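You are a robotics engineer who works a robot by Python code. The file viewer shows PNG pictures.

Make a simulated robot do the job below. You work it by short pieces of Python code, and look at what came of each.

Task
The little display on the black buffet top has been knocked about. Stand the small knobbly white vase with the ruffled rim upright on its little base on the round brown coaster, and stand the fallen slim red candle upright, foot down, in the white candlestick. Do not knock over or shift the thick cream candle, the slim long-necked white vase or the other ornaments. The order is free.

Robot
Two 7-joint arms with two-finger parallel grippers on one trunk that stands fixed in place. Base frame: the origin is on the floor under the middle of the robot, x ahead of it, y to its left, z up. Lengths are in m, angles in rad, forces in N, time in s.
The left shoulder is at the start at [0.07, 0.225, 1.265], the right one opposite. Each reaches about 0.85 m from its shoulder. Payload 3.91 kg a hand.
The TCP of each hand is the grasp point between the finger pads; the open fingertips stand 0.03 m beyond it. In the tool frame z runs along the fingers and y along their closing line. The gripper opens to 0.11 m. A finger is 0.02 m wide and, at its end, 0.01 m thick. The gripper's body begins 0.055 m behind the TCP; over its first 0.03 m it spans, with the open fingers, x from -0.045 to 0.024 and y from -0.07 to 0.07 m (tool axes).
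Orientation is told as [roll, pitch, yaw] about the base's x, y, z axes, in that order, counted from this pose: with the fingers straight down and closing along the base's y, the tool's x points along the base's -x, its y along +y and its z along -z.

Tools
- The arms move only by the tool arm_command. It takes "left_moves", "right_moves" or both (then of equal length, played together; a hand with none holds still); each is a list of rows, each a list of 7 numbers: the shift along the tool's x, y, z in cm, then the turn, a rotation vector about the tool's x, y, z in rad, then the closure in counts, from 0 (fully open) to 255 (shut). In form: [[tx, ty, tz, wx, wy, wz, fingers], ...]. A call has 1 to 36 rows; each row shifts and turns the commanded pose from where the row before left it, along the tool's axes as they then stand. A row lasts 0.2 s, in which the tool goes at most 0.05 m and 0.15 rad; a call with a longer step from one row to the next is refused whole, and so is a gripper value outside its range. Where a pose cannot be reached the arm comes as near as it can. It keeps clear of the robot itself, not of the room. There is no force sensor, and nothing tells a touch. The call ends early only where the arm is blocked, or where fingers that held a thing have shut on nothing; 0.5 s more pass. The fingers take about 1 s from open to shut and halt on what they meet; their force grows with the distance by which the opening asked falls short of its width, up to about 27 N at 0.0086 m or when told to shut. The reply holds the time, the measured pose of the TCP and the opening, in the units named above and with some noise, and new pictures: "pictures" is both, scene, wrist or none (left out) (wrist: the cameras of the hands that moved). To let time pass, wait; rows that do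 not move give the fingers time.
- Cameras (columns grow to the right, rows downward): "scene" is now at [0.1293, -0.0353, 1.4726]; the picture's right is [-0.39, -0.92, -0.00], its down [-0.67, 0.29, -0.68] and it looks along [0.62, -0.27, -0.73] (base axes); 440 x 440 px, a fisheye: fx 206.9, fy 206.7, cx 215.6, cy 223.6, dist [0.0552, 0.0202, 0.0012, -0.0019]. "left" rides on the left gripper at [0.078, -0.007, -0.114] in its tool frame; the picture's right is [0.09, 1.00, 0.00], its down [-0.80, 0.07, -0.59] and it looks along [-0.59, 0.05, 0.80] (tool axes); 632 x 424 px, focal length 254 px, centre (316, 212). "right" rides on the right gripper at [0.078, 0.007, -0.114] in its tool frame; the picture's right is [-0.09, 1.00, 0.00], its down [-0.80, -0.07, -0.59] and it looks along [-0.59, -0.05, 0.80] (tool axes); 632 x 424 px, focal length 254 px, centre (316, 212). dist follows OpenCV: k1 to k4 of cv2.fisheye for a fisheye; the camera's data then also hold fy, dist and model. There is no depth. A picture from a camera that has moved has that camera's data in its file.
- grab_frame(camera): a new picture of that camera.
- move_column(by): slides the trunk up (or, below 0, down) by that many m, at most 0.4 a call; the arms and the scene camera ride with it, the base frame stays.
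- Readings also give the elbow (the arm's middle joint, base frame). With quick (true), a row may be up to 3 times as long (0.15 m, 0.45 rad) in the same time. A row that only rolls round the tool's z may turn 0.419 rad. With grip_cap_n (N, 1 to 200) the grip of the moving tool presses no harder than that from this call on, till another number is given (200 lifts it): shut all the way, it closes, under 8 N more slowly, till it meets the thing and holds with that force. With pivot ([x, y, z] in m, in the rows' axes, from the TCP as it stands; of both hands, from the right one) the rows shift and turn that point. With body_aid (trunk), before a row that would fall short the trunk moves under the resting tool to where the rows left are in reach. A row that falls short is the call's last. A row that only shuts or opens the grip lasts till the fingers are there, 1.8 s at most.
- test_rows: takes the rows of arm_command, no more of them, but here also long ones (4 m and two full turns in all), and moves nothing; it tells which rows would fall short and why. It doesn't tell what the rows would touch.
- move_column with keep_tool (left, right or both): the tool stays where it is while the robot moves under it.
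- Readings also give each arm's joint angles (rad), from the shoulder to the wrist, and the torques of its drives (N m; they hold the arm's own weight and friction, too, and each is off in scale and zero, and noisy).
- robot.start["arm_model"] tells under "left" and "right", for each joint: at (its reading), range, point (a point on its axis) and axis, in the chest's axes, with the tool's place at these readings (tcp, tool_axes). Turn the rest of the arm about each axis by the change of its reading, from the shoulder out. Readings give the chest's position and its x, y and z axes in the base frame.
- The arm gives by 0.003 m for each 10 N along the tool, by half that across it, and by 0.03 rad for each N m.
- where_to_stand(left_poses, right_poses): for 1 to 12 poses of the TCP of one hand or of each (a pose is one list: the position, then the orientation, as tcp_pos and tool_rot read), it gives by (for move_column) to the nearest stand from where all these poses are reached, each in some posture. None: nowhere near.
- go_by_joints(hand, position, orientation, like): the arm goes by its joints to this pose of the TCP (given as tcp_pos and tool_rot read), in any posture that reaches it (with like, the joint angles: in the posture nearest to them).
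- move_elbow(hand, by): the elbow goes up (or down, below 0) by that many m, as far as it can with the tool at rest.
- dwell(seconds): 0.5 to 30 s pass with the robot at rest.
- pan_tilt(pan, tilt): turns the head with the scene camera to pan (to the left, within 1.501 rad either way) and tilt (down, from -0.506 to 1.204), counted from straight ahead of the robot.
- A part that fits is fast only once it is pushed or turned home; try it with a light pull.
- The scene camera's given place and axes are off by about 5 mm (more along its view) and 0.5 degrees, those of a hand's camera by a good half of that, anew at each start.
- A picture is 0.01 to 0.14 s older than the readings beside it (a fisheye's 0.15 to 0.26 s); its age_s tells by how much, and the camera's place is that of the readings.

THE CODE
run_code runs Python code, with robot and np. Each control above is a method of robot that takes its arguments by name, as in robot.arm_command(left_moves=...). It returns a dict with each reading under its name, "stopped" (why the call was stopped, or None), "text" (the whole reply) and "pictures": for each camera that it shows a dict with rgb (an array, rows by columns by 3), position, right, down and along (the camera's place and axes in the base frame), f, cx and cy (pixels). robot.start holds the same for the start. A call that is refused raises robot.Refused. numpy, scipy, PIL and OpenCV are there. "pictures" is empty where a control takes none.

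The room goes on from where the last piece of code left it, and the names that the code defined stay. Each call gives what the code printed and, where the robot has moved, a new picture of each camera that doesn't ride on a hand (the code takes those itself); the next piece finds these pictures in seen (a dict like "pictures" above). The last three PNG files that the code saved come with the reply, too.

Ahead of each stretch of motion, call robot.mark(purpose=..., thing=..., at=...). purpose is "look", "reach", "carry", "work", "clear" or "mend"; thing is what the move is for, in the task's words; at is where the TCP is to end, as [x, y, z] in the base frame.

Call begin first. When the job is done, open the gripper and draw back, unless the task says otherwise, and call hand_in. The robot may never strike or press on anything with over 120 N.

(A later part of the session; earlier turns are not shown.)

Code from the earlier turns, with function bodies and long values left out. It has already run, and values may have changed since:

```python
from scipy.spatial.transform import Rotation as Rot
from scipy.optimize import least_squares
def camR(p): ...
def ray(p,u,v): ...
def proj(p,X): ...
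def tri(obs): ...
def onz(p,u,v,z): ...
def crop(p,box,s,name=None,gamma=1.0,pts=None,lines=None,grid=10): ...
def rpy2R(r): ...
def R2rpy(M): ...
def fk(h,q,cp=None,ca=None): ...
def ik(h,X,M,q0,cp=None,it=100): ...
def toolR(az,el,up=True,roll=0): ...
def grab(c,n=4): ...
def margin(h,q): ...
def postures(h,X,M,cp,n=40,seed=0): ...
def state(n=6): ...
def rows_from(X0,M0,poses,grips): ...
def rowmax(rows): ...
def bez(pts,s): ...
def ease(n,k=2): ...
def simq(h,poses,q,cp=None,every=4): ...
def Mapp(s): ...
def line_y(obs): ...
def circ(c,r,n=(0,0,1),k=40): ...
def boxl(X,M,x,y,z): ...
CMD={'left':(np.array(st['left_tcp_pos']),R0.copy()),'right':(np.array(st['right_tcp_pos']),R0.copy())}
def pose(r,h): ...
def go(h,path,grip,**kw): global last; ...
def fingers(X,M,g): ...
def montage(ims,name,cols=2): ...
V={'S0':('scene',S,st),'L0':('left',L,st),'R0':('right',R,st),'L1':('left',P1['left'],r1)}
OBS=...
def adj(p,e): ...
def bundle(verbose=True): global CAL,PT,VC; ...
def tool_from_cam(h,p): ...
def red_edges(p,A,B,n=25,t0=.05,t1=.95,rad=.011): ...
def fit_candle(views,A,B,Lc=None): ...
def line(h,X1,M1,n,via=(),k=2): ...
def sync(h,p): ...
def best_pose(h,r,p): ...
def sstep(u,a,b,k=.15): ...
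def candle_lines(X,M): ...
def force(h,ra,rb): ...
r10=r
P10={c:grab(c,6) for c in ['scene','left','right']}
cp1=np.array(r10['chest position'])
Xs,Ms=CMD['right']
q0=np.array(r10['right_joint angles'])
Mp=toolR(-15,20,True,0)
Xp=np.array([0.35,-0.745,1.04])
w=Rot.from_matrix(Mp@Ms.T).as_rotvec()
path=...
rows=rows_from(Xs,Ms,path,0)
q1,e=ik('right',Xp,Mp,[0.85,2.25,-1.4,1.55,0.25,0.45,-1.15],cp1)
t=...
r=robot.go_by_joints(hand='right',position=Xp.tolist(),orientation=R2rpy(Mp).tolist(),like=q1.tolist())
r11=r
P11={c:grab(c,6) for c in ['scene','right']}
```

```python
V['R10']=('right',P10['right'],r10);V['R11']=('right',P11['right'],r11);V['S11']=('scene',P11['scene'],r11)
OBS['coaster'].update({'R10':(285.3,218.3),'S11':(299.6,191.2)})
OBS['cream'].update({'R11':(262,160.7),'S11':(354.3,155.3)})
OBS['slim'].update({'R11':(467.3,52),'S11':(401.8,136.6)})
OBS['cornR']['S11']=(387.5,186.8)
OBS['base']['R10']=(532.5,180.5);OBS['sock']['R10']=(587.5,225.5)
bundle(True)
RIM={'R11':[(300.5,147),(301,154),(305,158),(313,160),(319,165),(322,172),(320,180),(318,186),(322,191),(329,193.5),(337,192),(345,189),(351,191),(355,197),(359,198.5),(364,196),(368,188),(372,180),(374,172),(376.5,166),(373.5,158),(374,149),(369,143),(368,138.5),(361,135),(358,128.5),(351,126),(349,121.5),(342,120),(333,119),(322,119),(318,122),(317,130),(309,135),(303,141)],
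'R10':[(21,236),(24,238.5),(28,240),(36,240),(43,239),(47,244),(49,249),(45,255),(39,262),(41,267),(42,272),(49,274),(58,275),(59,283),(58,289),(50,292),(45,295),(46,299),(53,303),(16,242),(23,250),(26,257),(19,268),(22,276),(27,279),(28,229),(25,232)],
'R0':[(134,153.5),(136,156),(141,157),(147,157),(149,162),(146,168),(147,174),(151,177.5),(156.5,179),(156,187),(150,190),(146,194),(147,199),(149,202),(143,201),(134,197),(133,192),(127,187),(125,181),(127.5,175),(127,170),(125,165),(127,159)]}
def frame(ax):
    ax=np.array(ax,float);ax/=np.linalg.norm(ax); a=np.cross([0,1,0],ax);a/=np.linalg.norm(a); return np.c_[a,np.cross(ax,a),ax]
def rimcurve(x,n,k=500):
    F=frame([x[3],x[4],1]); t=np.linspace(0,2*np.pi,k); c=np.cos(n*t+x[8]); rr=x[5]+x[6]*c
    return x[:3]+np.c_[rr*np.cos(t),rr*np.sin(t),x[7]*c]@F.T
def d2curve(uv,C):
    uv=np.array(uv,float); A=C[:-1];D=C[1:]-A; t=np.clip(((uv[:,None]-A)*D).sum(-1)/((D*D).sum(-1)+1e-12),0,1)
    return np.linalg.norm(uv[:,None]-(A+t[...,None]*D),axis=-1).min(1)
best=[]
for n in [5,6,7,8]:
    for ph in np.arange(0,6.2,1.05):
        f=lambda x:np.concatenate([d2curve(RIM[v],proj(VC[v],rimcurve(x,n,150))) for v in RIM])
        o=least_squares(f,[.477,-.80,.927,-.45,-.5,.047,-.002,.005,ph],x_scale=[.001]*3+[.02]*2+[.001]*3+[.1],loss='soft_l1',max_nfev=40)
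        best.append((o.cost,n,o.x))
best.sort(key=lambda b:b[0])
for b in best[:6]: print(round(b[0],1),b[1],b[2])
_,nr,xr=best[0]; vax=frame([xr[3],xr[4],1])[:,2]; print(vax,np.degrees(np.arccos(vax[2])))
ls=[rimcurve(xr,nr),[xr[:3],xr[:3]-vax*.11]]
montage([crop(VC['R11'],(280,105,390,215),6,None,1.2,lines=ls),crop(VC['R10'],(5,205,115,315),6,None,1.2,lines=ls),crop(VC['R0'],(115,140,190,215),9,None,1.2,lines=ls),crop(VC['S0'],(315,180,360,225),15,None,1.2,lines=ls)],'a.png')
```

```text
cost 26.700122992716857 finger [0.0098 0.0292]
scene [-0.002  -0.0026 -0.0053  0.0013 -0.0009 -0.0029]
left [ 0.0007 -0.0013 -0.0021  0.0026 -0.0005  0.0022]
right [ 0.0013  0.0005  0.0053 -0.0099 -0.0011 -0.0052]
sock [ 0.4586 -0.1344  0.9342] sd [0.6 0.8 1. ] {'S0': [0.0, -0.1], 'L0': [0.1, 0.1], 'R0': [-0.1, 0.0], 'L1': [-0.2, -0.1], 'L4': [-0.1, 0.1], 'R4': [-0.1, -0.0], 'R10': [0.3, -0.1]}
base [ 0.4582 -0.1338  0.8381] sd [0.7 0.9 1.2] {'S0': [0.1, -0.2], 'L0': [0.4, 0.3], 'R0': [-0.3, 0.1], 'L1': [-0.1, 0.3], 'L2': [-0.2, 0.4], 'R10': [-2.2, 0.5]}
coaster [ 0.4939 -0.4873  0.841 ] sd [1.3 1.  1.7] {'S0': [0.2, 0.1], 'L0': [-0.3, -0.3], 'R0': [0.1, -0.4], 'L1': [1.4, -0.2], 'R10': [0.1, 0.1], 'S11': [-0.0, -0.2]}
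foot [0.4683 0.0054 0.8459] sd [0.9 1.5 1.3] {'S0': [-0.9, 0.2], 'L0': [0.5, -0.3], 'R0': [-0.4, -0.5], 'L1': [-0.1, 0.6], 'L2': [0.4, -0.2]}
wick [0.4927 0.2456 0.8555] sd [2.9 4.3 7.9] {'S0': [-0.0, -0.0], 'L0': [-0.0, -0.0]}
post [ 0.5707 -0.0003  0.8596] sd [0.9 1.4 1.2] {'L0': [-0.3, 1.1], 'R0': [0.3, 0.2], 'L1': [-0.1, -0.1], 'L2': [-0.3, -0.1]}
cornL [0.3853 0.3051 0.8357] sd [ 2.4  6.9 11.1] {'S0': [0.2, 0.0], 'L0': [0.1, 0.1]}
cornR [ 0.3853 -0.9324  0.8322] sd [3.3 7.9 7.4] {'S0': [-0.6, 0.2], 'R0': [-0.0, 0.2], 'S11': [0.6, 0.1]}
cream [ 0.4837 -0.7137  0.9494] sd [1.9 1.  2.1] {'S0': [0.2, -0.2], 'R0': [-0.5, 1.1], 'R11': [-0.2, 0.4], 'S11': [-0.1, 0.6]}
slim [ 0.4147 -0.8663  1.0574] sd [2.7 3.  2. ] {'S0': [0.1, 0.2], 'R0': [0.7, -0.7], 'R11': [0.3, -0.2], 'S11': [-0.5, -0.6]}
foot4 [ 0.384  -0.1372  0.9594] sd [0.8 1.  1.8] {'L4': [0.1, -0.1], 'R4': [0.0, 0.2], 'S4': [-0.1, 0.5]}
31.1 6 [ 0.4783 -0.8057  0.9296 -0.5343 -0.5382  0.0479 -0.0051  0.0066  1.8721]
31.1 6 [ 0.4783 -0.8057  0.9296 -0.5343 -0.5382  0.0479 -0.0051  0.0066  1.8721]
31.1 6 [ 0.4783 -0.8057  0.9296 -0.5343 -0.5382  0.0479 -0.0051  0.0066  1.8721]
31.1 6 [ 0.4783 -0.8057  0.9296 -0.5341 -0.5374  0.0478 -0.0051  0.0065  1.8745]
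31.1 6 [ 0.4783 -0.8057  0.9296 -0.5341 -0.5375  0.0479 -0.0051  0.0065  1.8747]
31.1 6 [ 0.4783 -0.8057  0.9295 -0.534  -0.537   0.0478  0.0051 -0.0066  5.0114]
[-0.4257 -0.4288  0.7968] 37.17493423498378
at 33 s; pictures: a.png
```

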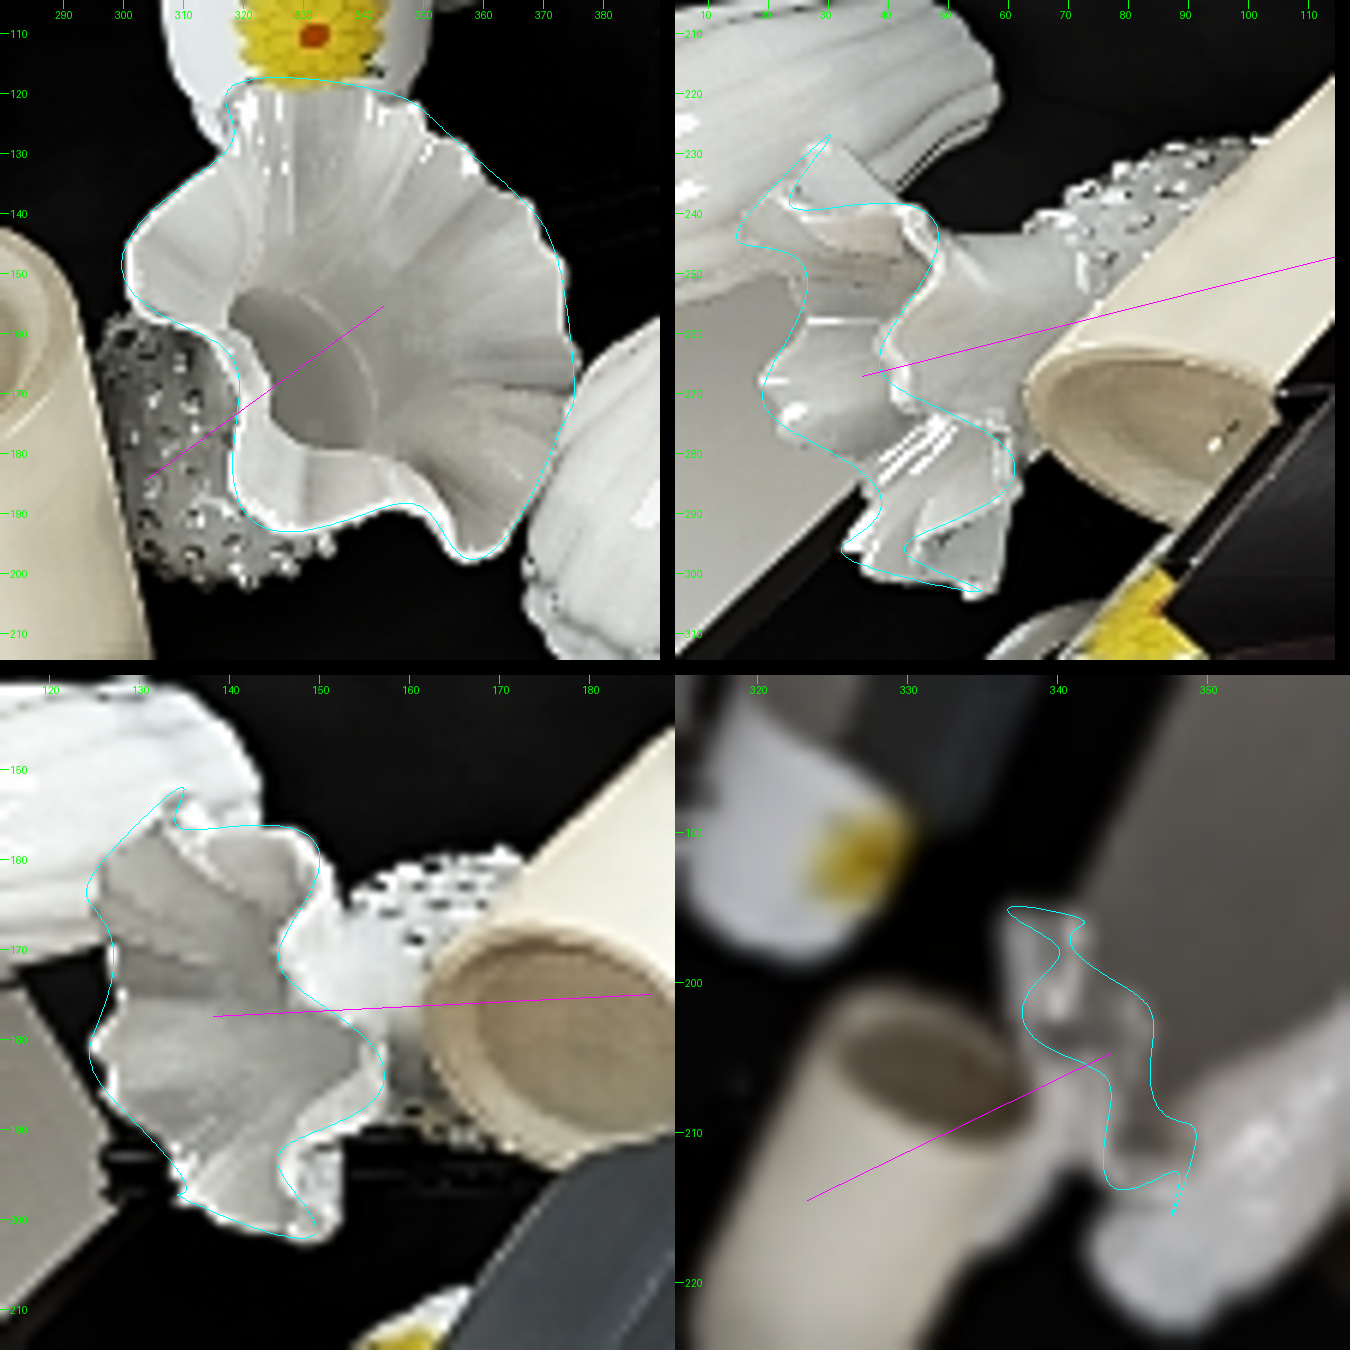

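```python
del OBS['base']['R10']; bundle(False)
f=lambda x:np.concatenate([d2curve(RIM[v],proj(VC[v],rimcurve(x,6,200))) for v in RIM])
xr=least_squares(f,xr,x_scale=[.001]*3+[.02]*2+[.001]*3+[.1],loss='soft_l1').x; vax=frame([xr[3],xr[4],1])[:,2]; print(xr,vax)
def sr(v,uv,c=None,ax=None):
    c=xr[:3] if c is None else c; ax=vax if ax is None else ax
    o,d=ray(VC[v],*uv); n=np.cross(ax,d);n/=np.linalg.norm(n); s,t=np.linalg.lstsq(np.c_[ax,-d],o-c,rcond=None)[0]; return round(s,4),round((o-c)@n,4)
print('R10',[sr('R10',uv) for uv in [(36,232),(42,238),(50,243),(56,243.5),(62,243),(66,240),(72,236),(80,232.5),(88,229.5),(95,228.5),(102,228),(66,280)]])
print('R0',[sr('R0',uv) for uv in [(153,165),(157,163),(163,161),(170,160),(158,189.5),(165,191),(172,192.5)]])
prof=[(-.02,.027),(-.03,.022),(-.038,.021),(-.05,.029),(-.065,.035),(-.08,.036),(-.095,.031),(-.105,.022)]
ls=[circ(xr[:3]+vax*s,rr,vax) for s,rr in prof]
montage([crop(VC['R11'],(280,105,390,215),6,None,1.2,lines=ls),crop(VC['R10'],(5,205,115,315),6,None,1.2,lines=ls),crop(VC['R0'],(115,140,190,215),9,None,1.2,lines=ls),crop(VC['L0'],(0,60,45,105),15,None,1.,lines=ls)],'a.png')
cc=PT['cream']
ls=[circ([cc[0],cc[1],z],.032) for z in(.835,cc[2])]+[circ([.445,-.872,.837],.024),circ([.443,-.872,.885],.034),circ([.435,-.87,.96],.011),circ(PT['slim'],.017)]
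montage([crop(VC['R11'],(220,20,510,250),3,None,1.2,lines=ls,grid=20),crop(VC['R10'],(0,190,170,310),4,None,1.2,lines=ls),crop(VC['R0'],(10,120,225,215),4,None,1.2,lines=ls),crop(VC['S11'],(325,125,410,195),8,None,1.,lines=ls)],'b.png')
```

```text
cost 21.47073166352744 finger [0.0098 0.029 ]
scene [-0.002  -0.0028 -0.0054  0.001  -0.0008 -0.0027]
left [ 0.0006 -0.0011 -0.0022  0.0029 -0.0003  0.0026]
right [ 0.0012  0.0008  0.0052 -0.0089 -0.0005 -0.0048]
sock [ 0.4584 -0.1344  0.9347] sd [0.6 0.8 1. ] 
base [ 0.4583 -0.1342  0.8373] sd [0.7 0.9 1.3] 
coaster [ 0.4936 -0.487   0.8411] sd [1.3 1.1 1.7] 
foot [0.4682 0.0056 0.8459] sd [0.9 1.5 1.3] 
wick [0.4927 0.2456 0.8559] sd [3.  4.4 7.9] 
post [ 0.5707 -0.0002  0.8597] sd [0.9 1.4 1.2] 
cornL [0.3853 0.3051 0.8361] sd [ 2.5  6.9 11.1] 
cornR [ 0.385  -0.9323  0.8321] sd [3.3 7.9 7.4] 
cream [ 0.4836 -0.7137  0.9495] sd [1.9 1.  2.1] 
slim [ 0.4146 -0.8664  1.0574] sd [2.7 3.  2. ] 
foot4 [ 0.384  -0.137   0.9597] sd [0.8 1.  1.8] 
[ 0.4786 -0.806   0.9289 -0.5347 -0.5382  0.048  -0.0051  0.0066  1.8806] [-0.426  -0.4288  0.7967]
R10 [(np.float64(-0.0093), np.float64(-0.0453)), (np.float64(-0.0133), np.float64(-0.0361)), (np.float64(-0.0195), np.float64(-0.0274)), (np.float64(-0.0251), np.float64(-0.0251)), (np.float64(-0.0311), np.float64(-0.0241)), (np.float64(-0.036), np.float64(-0.0271)), (np.float64(-0.0433), np.float64(-0.0311)), (np.float64(-0.053), np.float64(-0.0339)), (np.float64(-0.0629), np.float64(-0.0361)), (np.float64(-0.0715), np.float64(-0.0356)), (np.float64(-0.0803), np.float64(-0.0344)), (np.float64(-0.0235), np.float64(0.0274))]
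R0 [(np.float64(-0.0327), np.float64(-0.0249)), (np.float64(-0.0416), np.float64(-0.0291)), (np.float64(-0.0552), np.float64(-0.0334)), (np.float64(-0.0715), np.float64(-0.0357)), (np.float64(-0.0352), np.float64(0.028)), (np.float64(-0.0498), np.float64(0.0328)), (np.float64(-0.0651), np.float64(0.0378))]
at 33 s; pictures: a.png, b.png
```

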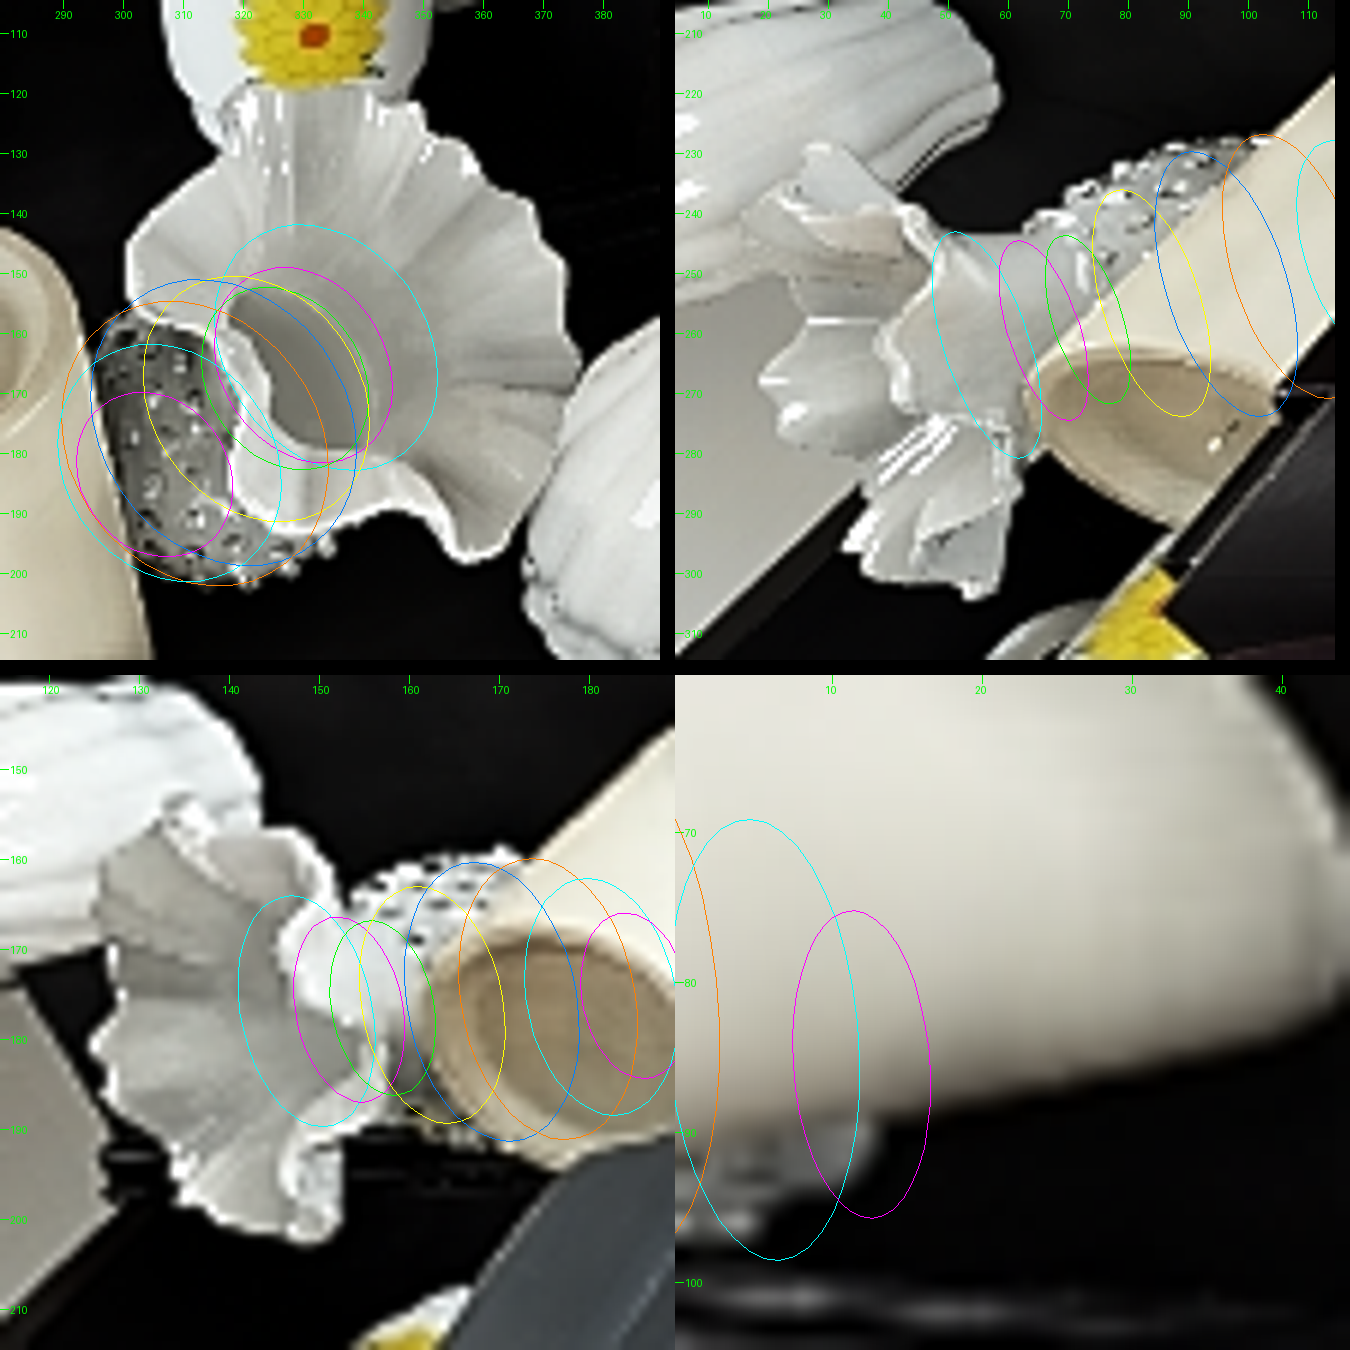

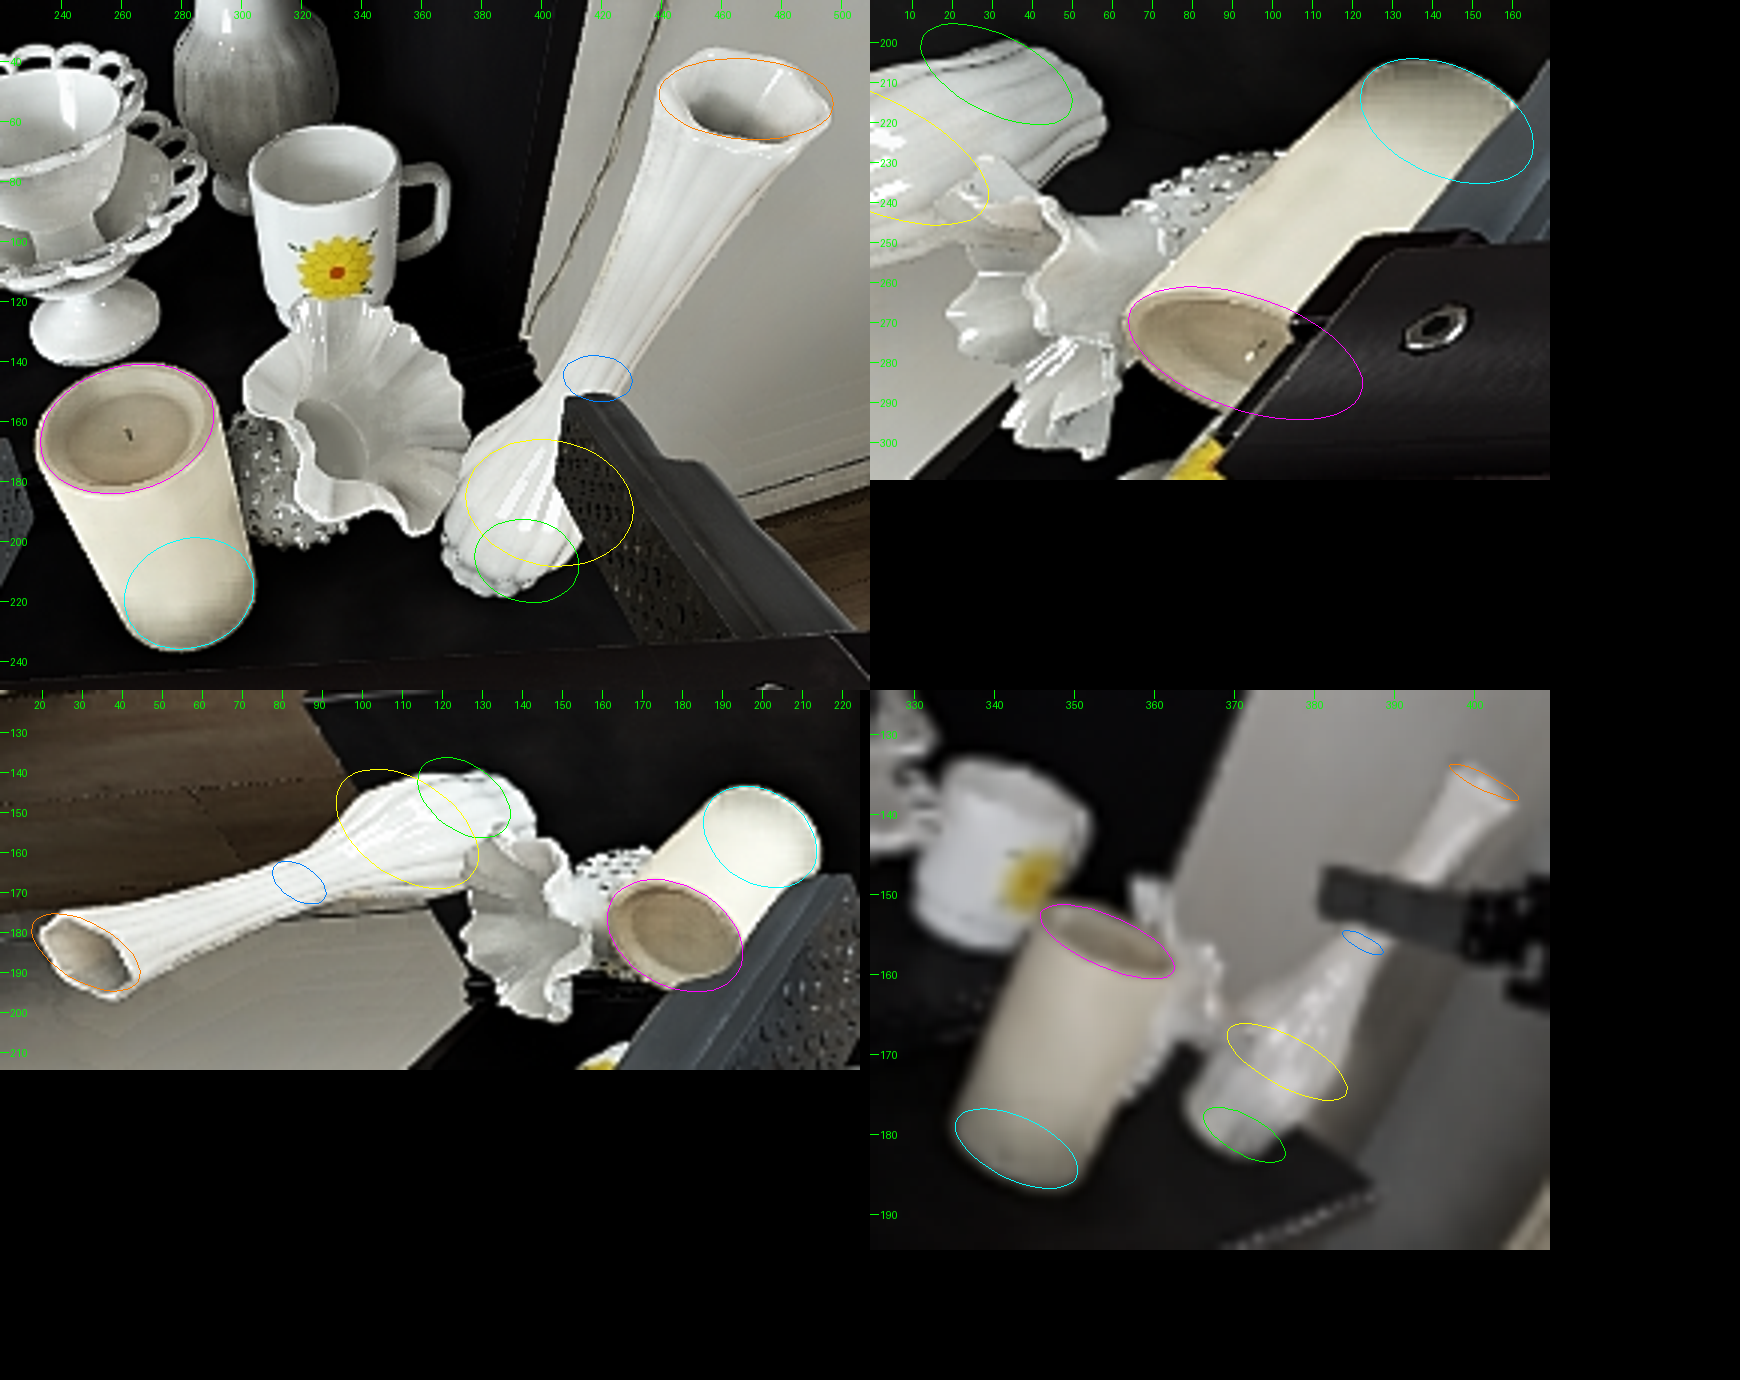

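```python
SL={'R11':[(366.5,205),(367.5,192),(372,180),(377,166),(385,160),(395,153),(402,147),(410,133),(418,115),(427,92),(434,70),(439,50),(370,211),(376,216),(386,218.5),(394,216),(400,211),(406,208),(411,203),(425,149),(435,133),(450,112),(467,91),(485,72),(496,59),(458,36),(482,41)],
'R0':[(25,174),(42,173),(60,169),(75,164),(87,159),(95,150),(101,144),(113,140.5),(123,140.5),(129,139.5),(137,143),(142,149),(143.5,154),(38,196.5),(50,189),(65,182),(80,177),(117,171.5),(125,170),(19,181),(24,191)],
'R10':[(0,207),(10,205),(22,203),(33,199.5),(43,201.5),(52,207),(57,214),(59,220),(57,225),(49,229),(43,235),(0,256),(10,254),(20,251)],
'S11':[(363.5,176),(366,181),(372,183),(378,179),(383,173),(385.5,164),(390,156),(400,144),(396,136)],
'S0':[(341.5,218),(344,222),(349,223.5),(355,220),(359,214),(362,206),(370,197),(377,191),(370,187),(362,198),(353,204.5)]}
from scipy.interpolate import PchipInterpolator as PC
hk=np.array([0,.008,.025,.05,.075,.1,.125,.17,.222])
def slim_model(x,k=40):
    h=np.linspace(0,.222,k); u=h/.222; F=frame([x[2],x[3],1])
    c=np.array([x[0],x[1],.835+.024*np.hypot(x[2],x[3])])+np.c_[x[4]*u**2,x[5]*u**2,h*x[6]]@F.T
    return c,PC(hk,x[7:])(h),F
tt=np.linspace(0,2*np.pi,25)
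def sil_res(p,uv,c,rr,F):
    out=[]
    for q in uv:
        o,d=ray(p,*q); t=((c-o)@F[:,2])/(d@F[:,2]); out.append((np.linalg.norm(o+t[:,None]*d-c,axis=1)-rr).min())
    return np.array(out)*1000
def f(x):
    c,rr,F=slim_model(x,150); return np.r_[np.concatenate([sil_res(VC[v],SL[v],c,rr,F)*(.3 if v[0]=='S' else 1) for v in SL]),(x[7:]-x0[7:])/.005]
x0=np.r_[.457,-.866,-.01,0.001,-.04,0,1,.024,.024,.03,.034,.028,.016,.011,.012,.017]
o=least_squares(f,x0,x_scale=.001,loss='soft_l1'); xs=o.x; print(o.cost,xs)
sc,sr_,sF=slim_model(xs,24)
ls=[circ(c,q,sF[:,2]) for c,q in zip(sc[::2],sr_[::2])]
montage([crop(VC['R11'],(300,20,510,250),3,None,1.2,lines=ls,grid=20),crop(VC['R10'],(0,190,100,280),7,None,1.2,lines=ls),crop(VC['R0'],(10,120,160,215),4,None,1.2,lines=ls),crop(VC['S11'],(325,125,410,195),8,None,1.,lines=ls)],'b.png')
sc,sr_,sF=slim_model(xs,100)
def d_slim(Q):
    Q=np.atleast_2d(Q); D=Q[:,None]-sc[None,::2]; h=D@sF[:,2]; rad=np.sqrt(np.maximum((D*D).sum(-1)-h*h,0))-sr_[::2]
    return np.where(rad>0,np.hypot(rad,h),np.where(abs(h)<.003,rad,abs(h))).min(1)
def d_cream(Q):
    Q=np.atleast_2d(Q); a=np.hypot(Q[:,0]-.483,Q[:,1]+.7137)-.0325; b=Q[:,2]-.9495
    return np.where((a>0)&(b>0),np.hypot(a,b),np.maximum(a,b))
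rc=rimcurve(xr,6); print('rim-slim',d_slim(rc).min(),rc[d_slim(rc).argmin()],'rim-cream',d_cream(rc).min(),rc[d_cream(rc).argmin()])
bc=xr[:3]-vax*.068; print('belly',bc,d_cream(bc)-.036,'base',xr[:3]-vax*.102)
```

```text
16.498622241441943 [ 0.4538 -0.8589 -0.1667 -0.0345 -0.0017 -0.0014  0.9931  0.024   0.0235
  0.0275  0.0315  0.0257  0.016   0.0102  0.0105  0.0177]
rim-slim -0.0032693349864214225 [ 0.4622 -0.8414  0.9027] rim-cream 0.011018281156783195 [ 0.4829 -0.7572  0.9497]
belly [ 0.5075 -0.7768  0.8748] [-0.0008] base [ 0.522  -0.7623  0.8477]
at 33 s; pictures: b.png
```

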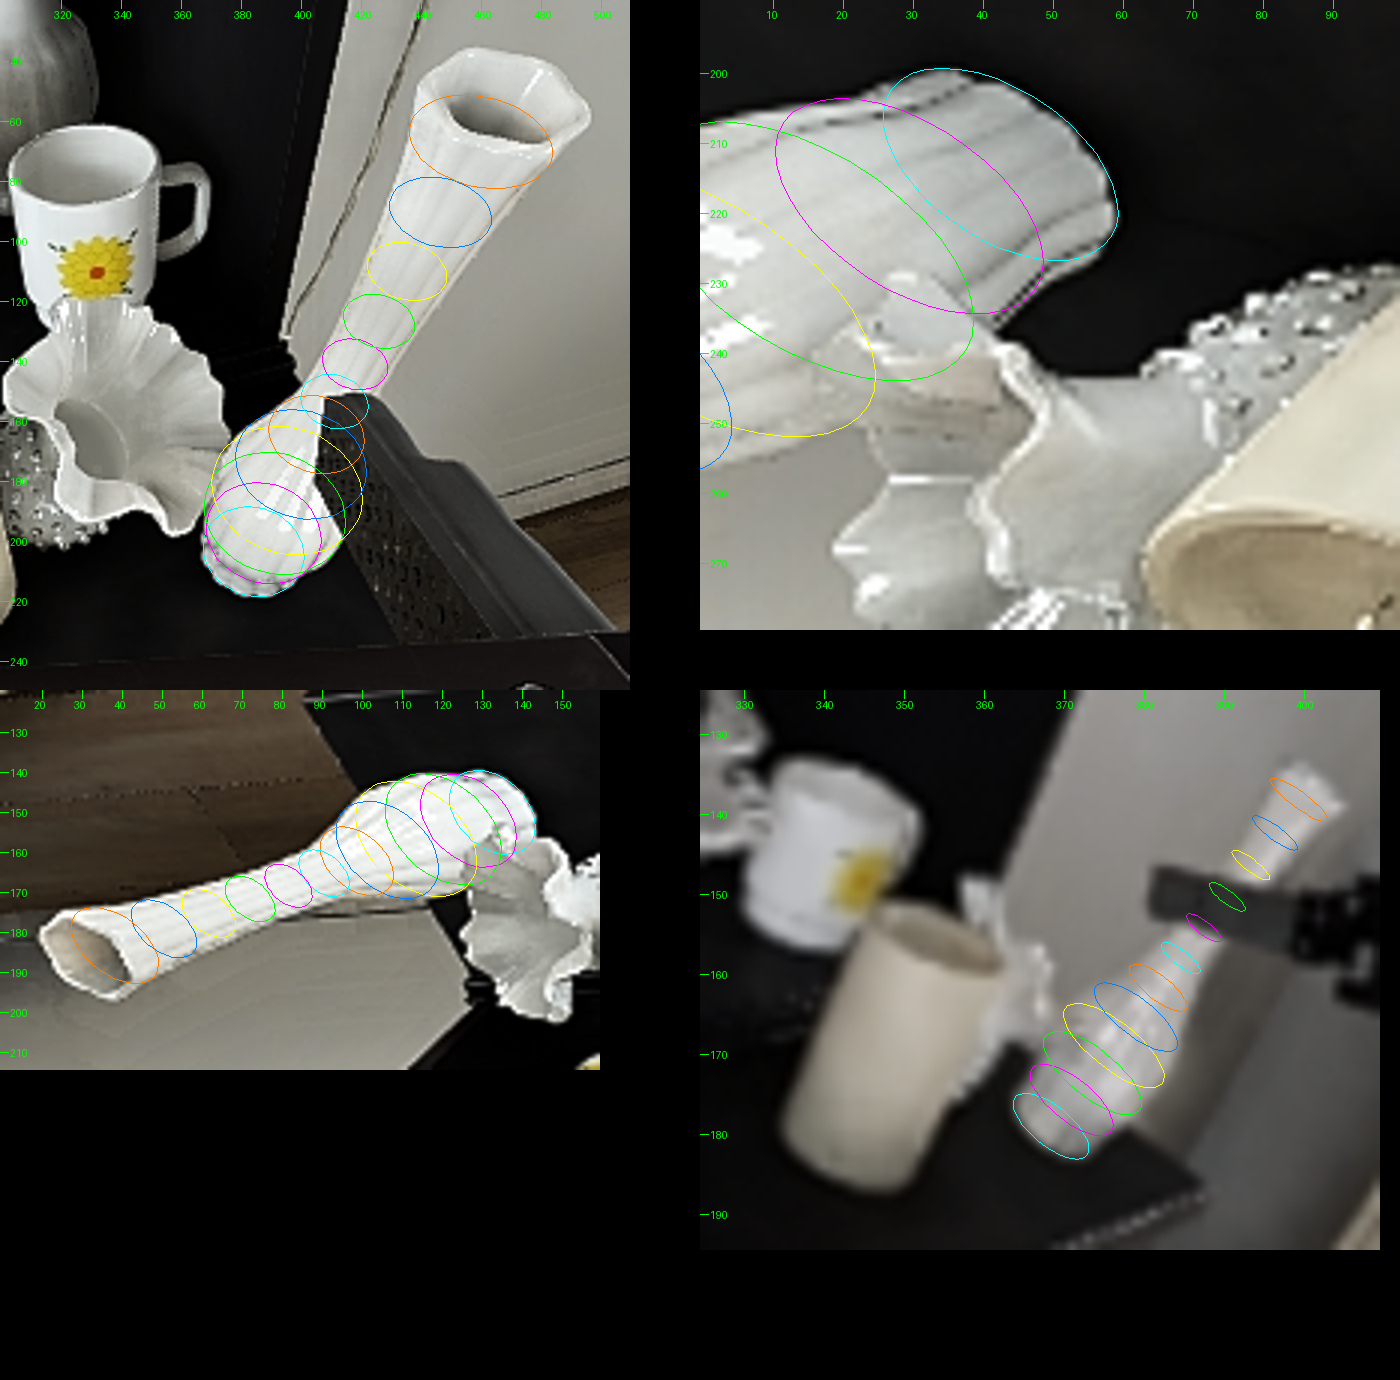

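```python
def boxpts(x,y,z,h=.004):
    g=[np.linspace(a,b,max(2,int(abs(b-a)/h)+1)) for a,b in(x,y,z)]
    G=np.array(np.meshgrid(*g,indexing='ij')); m=np.ones(G.shape[1:],bool); m[1:-1,1:-1,1:-1]=False
    return G[:,m].T
def grip_parts(g):
    t=np.linspace(0,2*np.pi,30)
    return dict(fing=np.vstack([boxpts((-.01,.01),(s*g/2,s*(g/2+.0105)),(.003,.03)) for s in(-1,1)]+[boxpts((-.011,.011),(s*g/2,s*(g/2+.015)),(-.055,.003)) for s in(-1,1)]),
     body=boxpts((-.045,.024),(-.07,.07),(-.105,-.055)),
     cam=np.vstack([boxpts((.065,.1),(-.016,.03),(-.14,-.102)),boxpts((.03,.07),(-.012,.02),(-.135,-.11))]),
     wrist=np.vstack([np.c_[rr*np.cos(t),rr*np.sin(t),0*t+z] for z,rr in[(-.11,.035),(-.13,.038),(-.16,.05),(-.19,.055),(-.22,.05)]]))
def clear(X,M,g=.11):
    o={}
    for k,Q in grip_parts(g).items():
        W=X+Q@M.T; o[k]=(round(d_cream(W).min()*1000),round(d_slim(W).min()*1000),round(W[:,0].max(),3))
    return o
def hexgrasp(al,camtop=False,dz=.005,dx=0,s0=-.0044):
    F=frame([xr[3],xr[4],1]); t0=-xr[8]/6; e=F@[np.cos(t0),np.sin(t0),0]; a=F[:,2]; tau=np.cross(e,a)
    al=np.radians(al); z=np.cos(al)*tau-np.sin(al)*a; y=-e if camtop else e; M=np.c_[np.cross(y,z),y,z]
    return xr[:3]+a*s0-M@[dx,0,dz],M
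for ct in[False,True]:
    for al in[10,15,20,25,30]:
        X,M=hexgrasp(al,ct); print(ct,al,X,M[:,2].round(2),clear(X,M),robot.where_to_stand(right_poses=[X.tolist()+R2rpy(M).tolist(),(X+[0.01,0,.13]).tolist()+R2rpy(M).tolist()])['by'])
    X,M=hexgrasp(20,ct)
    for q in postures('right',X,M,cp1,40)[:10:2]: print('  ',q.round(2),margin('right',q).min().round(2),fk('right',q,cp1)[2][3:6].round(2).tolist())
```

```text
False 10 [ 0.4805 -0.8002  0.9286] [-0.   -0.77 -0.64] {'fing': (20, 20, np.float64(0.549)), 'body': (-7, 77, np.float64(0.554)), 'cam': (3, 158, np.float64(0.551)), 'wrist': (22, 126, np.float64(0.536))} 0.1
False 15 [ 0.4803 -0.8005  0.9289] [ 0.03 -0.72 -0.69] {'fing': (23, 20, np.float64(0.548)), 'body': (-4, 71, np.float64(0.552)), 'cam': (3, 157, np.float64(0.547)), 'wrist': (31, 117, np.float64(0.529))} 0.1
False 20 [ 0.4801 -0.8008  0.9292] [ 0.07 -0.66 -0.75] {'fing': (26, 20, np.float64(0.548)), 'body': (0, 64, np.float64(0.55)), 'cam': (9, 155, np.float64(0.543)), 'wrist': (39, 107, np.float64(0.521))} 0.1
False 25 [ 0.4799 -0.8011  0.9294] [ 0.11 -0.6  -0.79] {'fing': (30, 21, np.float64(0.548)), 'body': (5, 58, np.float64(0.547)), 'cam': (16, 151, np.float64(0.538)), 'wrist': (46, 97, np.float64(0.514))} 0.1
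False 30 [ 0.4797 -0.8015  0.9296] [ 0.14 -0.53 -0.84] {'fing': (34, 22, np.float64(0.548)), 'body': (11, 51, np.float64(0.545)), 'cam': (23, 144, np.float64(0.533)), 'wrist': (53, 86, np.float64(0.507))} 0.1
   [ 1.01  0.85  0.04  0.81  0.76 -1.4   0.52] 0.61 [[0.25, -0.45, 0.94], [0.46, -0.61, 1.03], [0.47, -0.68, 1.07]]
   [ 1.07  0.82  0.04  0.75  0.88 -1.35  0.38] 0.58 [[0.26, -0.44, 0.95], [0.47, -0.61, 1.04], [0.47, -0.68, 1.07]]
   [ 0.97  1.06  0.01  0.84 -0.68 -1.43  1.88] 0.58 [[0.2, -0.48, 0.96], [0.39, -0.66, 1.07], [0.47, -0.68, 1.07]]
   [ 1.1   0.81  0.05  0.73  0.92 -1.32  0.33] 0.54 [[0.26, -0.44, 0.95], [0.47, -0.61, 1.04], [0.47, -0.68, 1.07]]
   [ 1.8   0.48  1.5   0.7   0.97  0.3  -0.93] 0.49 [[0.32, -0.38, 1.09], [0.44, -0.63, 1.13], [0.47, -0.68, 1.07]]
True 10 [ 0.4805 -0.8002  0.9286] [-0.   -0.77 -0.64] {'fing': (20, 20, np.float64(0.549)), 'body': (-22, 89, np.float64(0.564)), 'cam': (63, 75, np.float64(0.479)), 'wrist': (22, 126, np.float64(0.536))} 0.1
True 15 [ 0.4803 -0.8005  0.9289] [ 0.03 -0.72 -0.69] {'fing': (23, 20, np.float64(0.548)), 'body': (-18, 85, np.float64(0.561)), 'cam': (69, 62, np.float64(0.474)), 'wrist': (31, 117, np.float64(0.529))} 0.1
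True 20 [ 0.4801 -0.8008  0.9292] [ 0.07 -0.66 -0.75] {'fing': (26, 20, np.float64(0.548)), 'body': (-14, 80, np.float64(0.559)), 'cam': (75, 49, np.float64(0.47)), 'wrist': (39, 107, np.float64(0.521))} 0.1
True 25 [ 0.4799 -0.8011  0.9294] [ 0.11 -0.6  -0.79] {'fing': (30, 21, np.float64(0.548)), 'body': (-9, 74, np.float64(0.556)), 'cam': (81, 37, np.float64(0.466)), 'wrist': (46, 97, np.float64(0.514))} 0.1
True 30 [ 0.4797 -0.8015  0.9296] [ 0.14 -0.53 -0.84] {'fing': (34, 22, np.float64(0.548)), 'body': (-5, 69, np.float64(0.553)), 'cam': (87, 24, np.float64(0.462)), 'wrist': (53, 86, np.float64(0.507))} 0.1
   [1.97 0.44 1.84 0.86 0.63 0.53 1.82] 0.73 [[0.31, -0.37, 1.12], [0.43, -0.63, 1.11], [0.47, -0.68, 1.07]]
   [2.04 0.44 1.96 0.9  0.46 0.58 1.66] 0.6 [[0.31, -0.37, 1.14], [0.42, -0.63, 1.11], [0.47, -0.68, 1.07]]
   [ 0.94  1.05  0.05  0.87 -0.6  -1.45 -1.35] 0.56 [[0.2, -0.48, 0.95], [0.39, -0.66, 1.06], [0.47, -0.68, 1.07]]
   [2.07 0.45 2.02 0.92 0.37 0.6  1.58] 0.54 [[0.3, -0.37, 1.14], [0.42, -0.62, 1.1], [0.47, -0.68, 1.07]]
   [1.8  0.48 1.5  0.7  0.97 0.31 2.21] 0.49 [[0.32, -0.38, 1.09], [0.44, -0.63, 1.13], [0.47, -0.68, 1.07]]
at 33 s; pictures: scene
```

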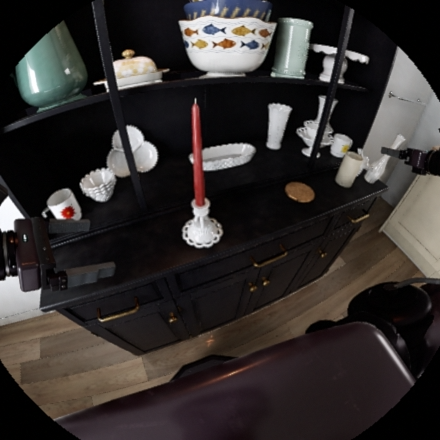

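```python
Xg,Mgv=hexgrasp(29,False,.007,.004); print(Xg,Mgv,clear(Xg,Mgv))
Xpre=Xg-Mgv[:,2]*.095; print(Xpre,clear(Xpre,Mgv))
print(robot.where_to_stand(right_poses=[Xg.tolist()+R2rpy(Mgv).tolist(),Xpre.tolist()+R2rpy(Mgv).tolist()])['by'])
path=line('right',Xpre,Mgv,16,via=[[.40,-.71,1.06]])
path2=[(Xpre+(Xg-Xpre)*u,Mgv) for u in ease(6)]
rows=rows_from(*CMD['right'],path+path2,0); print(rowmax(rows))
simq('right',path+path2,r11['right_joint angles'],cp1,2)
print(robot.test_rows(right_moves=rows)['text'])
for q in sorted(postures('right',Xg,Mgv,cp1,150),key=lambda q:q[1])[::3]: print('  ',q.round(2),margin('right',q).min().round(2),fk('right',q,cp1)[2][3:6].round(2).tolist())
```

```text
[ 0.4778 -0.8035  0.933 ] [[ 0.4111  0.9012  0.1369]
 [ 0.7916 -0.2785 -0.5438]
 [-0.452   0.3319 -0.828 ]] {'fing': (36, 20, np.float64(0.546)), 'body': (14, 50, np.float64(0.543)), 'cam': (24, 143, np.float64(0.532)), 'wrist': (55, 86, np.float64(0.506))}
[ 0.4648 -0.7518  1.0117] {'fing': (38, 94, np.float64(0.533)), 'body': (87, 98, np.float64(0.53)), 'cam': (118, 190, np.float64(0.519)), 'wrist': (137, 147, np.float64(0.493))}
0.1
(22, np.float64(2.38), np.float64(0.141))
1 [ 0.67  2.38 -1.17  1.55  0.13  0.53 -1.2 ] err 0.0000 elb [-0.05 -0.44  1.19] w [ 0.13 -0.65  1.13] [ 0.19 -0.7   1.12] cam [ 0.3  -0.72  1.17]
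3 [ 0.46  2.42 -1.06  1.49  0.09  0.62 -1.32] err 0.0000 elb [-0.02 -0.43  1.22] w [ 0.16 -0.65  1.17] [ 0.22 -0.7   1.15] cam [ 0.34 -0.69  1.18]
5 [ 0.24  2.47 -0.97  1.42  0.07  0.7  -1.45] err 0.0000 elb [ 0.03 -0.42  1.25] w [ 0.2  -0.64  1.19] [ 0.25 -0.69  1.17] cam [ 0.38 -0.67  1.18]
7 [ 0.02  2.53 -0.91  1.35  0.06  0.76 -1.57] err 0.0000 elb [ 0.07 -0.41  1.26] w [ 0.24 -0.63  1.21] [ 0.29 -0.68  1.19] cam [ 0.41 -0.65  1.17]
9 [-0.14  2.56 -0.83  1.28 -0.06  0.79 -1.78] err 0.0000 elb [ 0.12 -0.4   1.26] w [ 0.29 -0.62  1.22] [ 0.34 -0.67  1.2 ] cam [ 0.44 -0.63  1.14]
11 [-0.28  2.56 -0.68  1.2  -0.32  0.79 -2.1 ] err 0.0000 elb [ 0.15 -0.4   1.26] w [ 0.35 -0.6   1.21] [ 0.38 -0.66  1.19] cam [ 0.46 -0.62  1.11]
13 [-0.45  2.56 -0.56  1.09 -0.53  0.74 -2.39] err 0.0000 elb [ 0.19 -0.39  1.24] w [ 0.4  -0.58  1.2 ] [ 0.42 -0.65  1.18] cam [ 0.48 -0.62  1.08]
15 [-0.53  2.57 -0.51  1.03 -0.62  0.71 -2.52] err 0.0002 elb [ 0.21 -0.39  1.23] w [ 0.42 -0.58  1.19] [ 0.44 -0.65  1.17] cam [ 0.49 -0.62  1.06]
17 [-0.59  2.53 -0.5   0.99 -0.59  0.7  -2.52] err 0.0000 elb [ 0.22 -0.4   1.22] w [ 0.42 -0.59  1.17] [ 0.44 -0.66  1.15] cam [ 0.49 -0.63  1.04]
19 [-0.72  2.45 -0.46  0.87 -0.53  0.69 -2.5 ] err 0.0000 elb [ 0.23 -0.42  1.18] w [ 0.43 -0.62  1.13] [ 0.45 -0.69  1.11] cam [ 0.5  -0.66  1.  ]
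21 [-0.81  2.41 -0.43  0.79 -0.5   0.7  -2.48] err 0.0000 elb [ 0.24 -0.43  1.16] w [ 0.43 -0.63  1.11] [ 0.45 -0.7   1.09] cam [ 0.5  -0.67  0.98]
every row is in reach
   [ 2.12  0.58  2.02  0.77  0.58  0.68 -1.51] 0.54 [[0.28, -0.4, 1.14], [0.4, -0.66, 1.12], [0.45, -0.7, 1.09]]
   [ 2.27  0.61  2.33  0.86  0.06  0.75 -1.98] 0.23 [[0.26, -0.41, 1.17], [0.41, -0.64, 1.11], [0.45, -0.7, 1.09]]
   [ 2.29  0.63  2.41  0.86 -0.06  0.75 -2.08] 0.16 [[0.25, -0.41, 1.17], [0.41, -0.64, 1.11], [0.45, -0.7, 1.09]]
   [ 1.91  0.68  1.57  0.42  1.1   0.39 -0.91] 0.36 [[0.28, -0.43, 1.1], [0.42, -0.67, 1.15], [0.45, -0.7, 1.09]]
   [ 2.32  0.68  2.57  0.84 -0.3   0.73 -2.3 ] 0.0 [[0.24, -0.42, 1.17], [0.42, -0.63, 1.11], [0.45, -0.7, 1.09]]
   [ 1.63  0.74  0.43  0.25  1.19 -0.78 -0.19] 0.21 [[0.28, -0.43, 1.06], [0.47, -0.63, 1.11], [0.45, -0.7, 1.09]]
   [ 1.7   0.74  0.51  0.18  1.2  -0.66 -0.23] 0.15 [[0.28, -0.43, 1.07], [0.47, -0.64, 1.12], [0.45, -0.7, 1.09]]
   [ 1.8   0.78  0.58  0.05  1.2  -0.5  -0.24] 0.02 [[0.26, -0.44, 1.09], [0.46, -0.64, 1.13], [0.45, -0.7, 1.09]]
   [ 1.8   0.78  0.58  0.05  1.2  -0.5  -0.24] 0.02 [[0.26, -0.44, 1.09], [0.46, -0.64, 1.13], [0.45, -0.7, 1.09]]
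   [ 1.89  0.78  1.39  0.18  1.2   0.27 -0.69] 0.14 [[0.25, -0.45, 1.09], [0.42, -0.67, 1.15], [0.45, -0.7, 1.09]]
   [ 1.89  0.79  1.4   0.17  1.2   0.27 -0.69] 0.14 [[0.25, -0.45, 1.09], [0.42, -0.67, 1.15], [0.45, -0.7, 1.09]]
   [ 1.3   0.79  0.13  0.55  0.98 -1.29  0.15] 0.49 [[0.27, -0.44, 0.99], [0.47, -0.63, 1.07], [0.45, -0.7, 1.09]]
   [ 1.2   0.83  0.11  0.65  0.84 -1.39  0.32] 0.61 [[0.26, -0.44, 0.97], [0.46, -0.63, 1.06], [0.45, -0.7, 1.09]]
   [ 1.11  0.86  0.12  0.74  0.67 -1.46  0.49] 0.55 [[0.25, -0.45, 0.96], [0.45, -0.63, 1.06], [0.45, -0.7, 1.09]]
   [ 1.95  0.86 -2.46  0.16 -1.21  0.28  2.9 ] 0.1 [[0.26, -0.44, 1.09], [0.45, -0.65, 1.14], [0.45, -0.7, 1.09]]
   [ 1.04  0.88  0.16  0.8   0.47 -1.5   0.68] 0.51 [[0.24, -0.45, 0.95], [0.43, -0.64, 1.05], [0.45, -0.7, 1.09]]
   [ 1.    0.9   0.18  0.83  0.33 -1.51  0.81] 0.49 [[0.23, -0.46, 0.94], [0.42, -0.64, 1.05], [0.45, -0.7, 1.09]]
   [ 0.97  0.91  0.22  0.85  0.13 -1.52  0.99] 0.48 [[0.23, -0.46, 0.94], [0.41, -0.65, 1.05], [0.45, -0.7, 1.09]]
   [ 0.96  0.93  0.23  0.86 -0.04 -1.53  1.14] 0.48 [[0.22, -0.46, 0.94], [0.4, -0.65, 1.06], [0.45, -0.7, 1.09]]
   [ 0.99  0.97  0.23  0.82 -0.38 -1.51  1.45] 0.5 [[0.22, -0.47, 0.95], [0.39, -0.67, 1.07], [0.45, -0.7, 1.09]]
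   [ 1.86  1.03 -1.28  0.22 -1.2  -0.73  2.42] 0.19 [[0.23, -0.47, 1.08], [0.4, -0.69, 1.14], [0.45, -0.7, 1.09]]
   [ 1.18  1.07 -0.01  0.65 -0.84 -1.39  1.9 ] 0.61 [[0.21, -0.48, 0.99], [0.38, -0.69, 1.09], [0.45, -0.7, 1.09]]
   [ 1.7   1.1  -0.89  0.35 -1.15 -0.97  2.32] 0.31 [[0.22, -0.48, 1.06], [0.39, -0.7, 1.13], [0.45, -0.7, 1.09]]
   [ 1.65  1.1  -0.79  0.38 -1.13 -1.03  2.29] 0.33 [[0.21, -0.48, 1.05], [0.39, -0.7, 1.13], [0.45, -0.7, 1.09]]
   [-1.1   2.24  0.57  0.3  -1.17  0.3   2.99] 0.01 [[0.25, -0.45, 1.1], [0.45, -0.64, 1.14], [0.45, -0.7, 1.09]]
   [-1.13  2.25  0.61  0.26 -1.18  0.28  2.96] 0.03 [[0.25, -0.45, 1.1], [0.45, -0.65, 1.14], [0.45, -0.7, 1.09]]
   [-1.13  2.25  0.62  0.25 -1.19  0.27  2.95] 0.02 [[0.25, -0.45, 1.1], [0.45, -0.65, 1.14], [0.45, -0.7, 1.09]]
   [-1.15  2.26  0.65  0.22 -1.2   0.27  2.93] 0.0 [[0.26, -0.45, 1.09], [0.45, -0.65, 1.14], [0.45, -0.7, 1.09]]
   [-0.92  2.27  0.11  0.56 -0.98  0.5  -2.99] 0.02 [[0.23, -0.45, 1.13], [0.45, -0.63, 1.13], [0.45, -0.7, 1.09]]
   [-0.91  2.27  0.08  0.57 -0.96  0.51 -2.97] 0.04 [[0.23, -0.45, 1.13], [0.45, -0.63, 1.13], [0.45, -0.7, 1.09]]
   [-0.9   2.28  0.04  0.59 -0.93  0.53 -2.93] 0.07 [[0.23, -0.45, 1.13], [0.45, -0.63, 1.12], [0.45, -0.7, 1.09]]
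   [-0.85  2.32 -0.16  0.68 -0.78  0.61 -2.77] 0.24 [[0.23, -0.44, 1.15], [0.45, -0.63, 1.12], [0.45, -0.7, 1.09]]
   [-0.81  2.41 -0.44  0.8  -0.48  0.7  -2.46] 0.15 [[0.24, -0.43, 1.16], [0.43, -0.63, 1.11], [0.45, -0.7, 1.09]]
   [-0.82  2.46 -0.57  0.83 -0.31  0.73 -2.31] 0.11 [[0.24, -0.42, 1.17], [0.42, -0.63, 1.11], [0.45, -0.7, 1.09]]
   [-0.87  2.52 -0.78  0.86  0.01  0.75 -2.02] 0.04 [[0.26, -0.41, 1.17], [0.41, -0.64, 1.11], [0.45, -0.7, 1.09]]
   [-1.06  2.56 -1.18  0.73  0.68  0.65 -1.41] 0.0 [[0.28, -0.4, 1.14], [0.4, -0.66, 1.13], [0.45, -0.7, 1.09]]
at 33 s; pictures: scene
```

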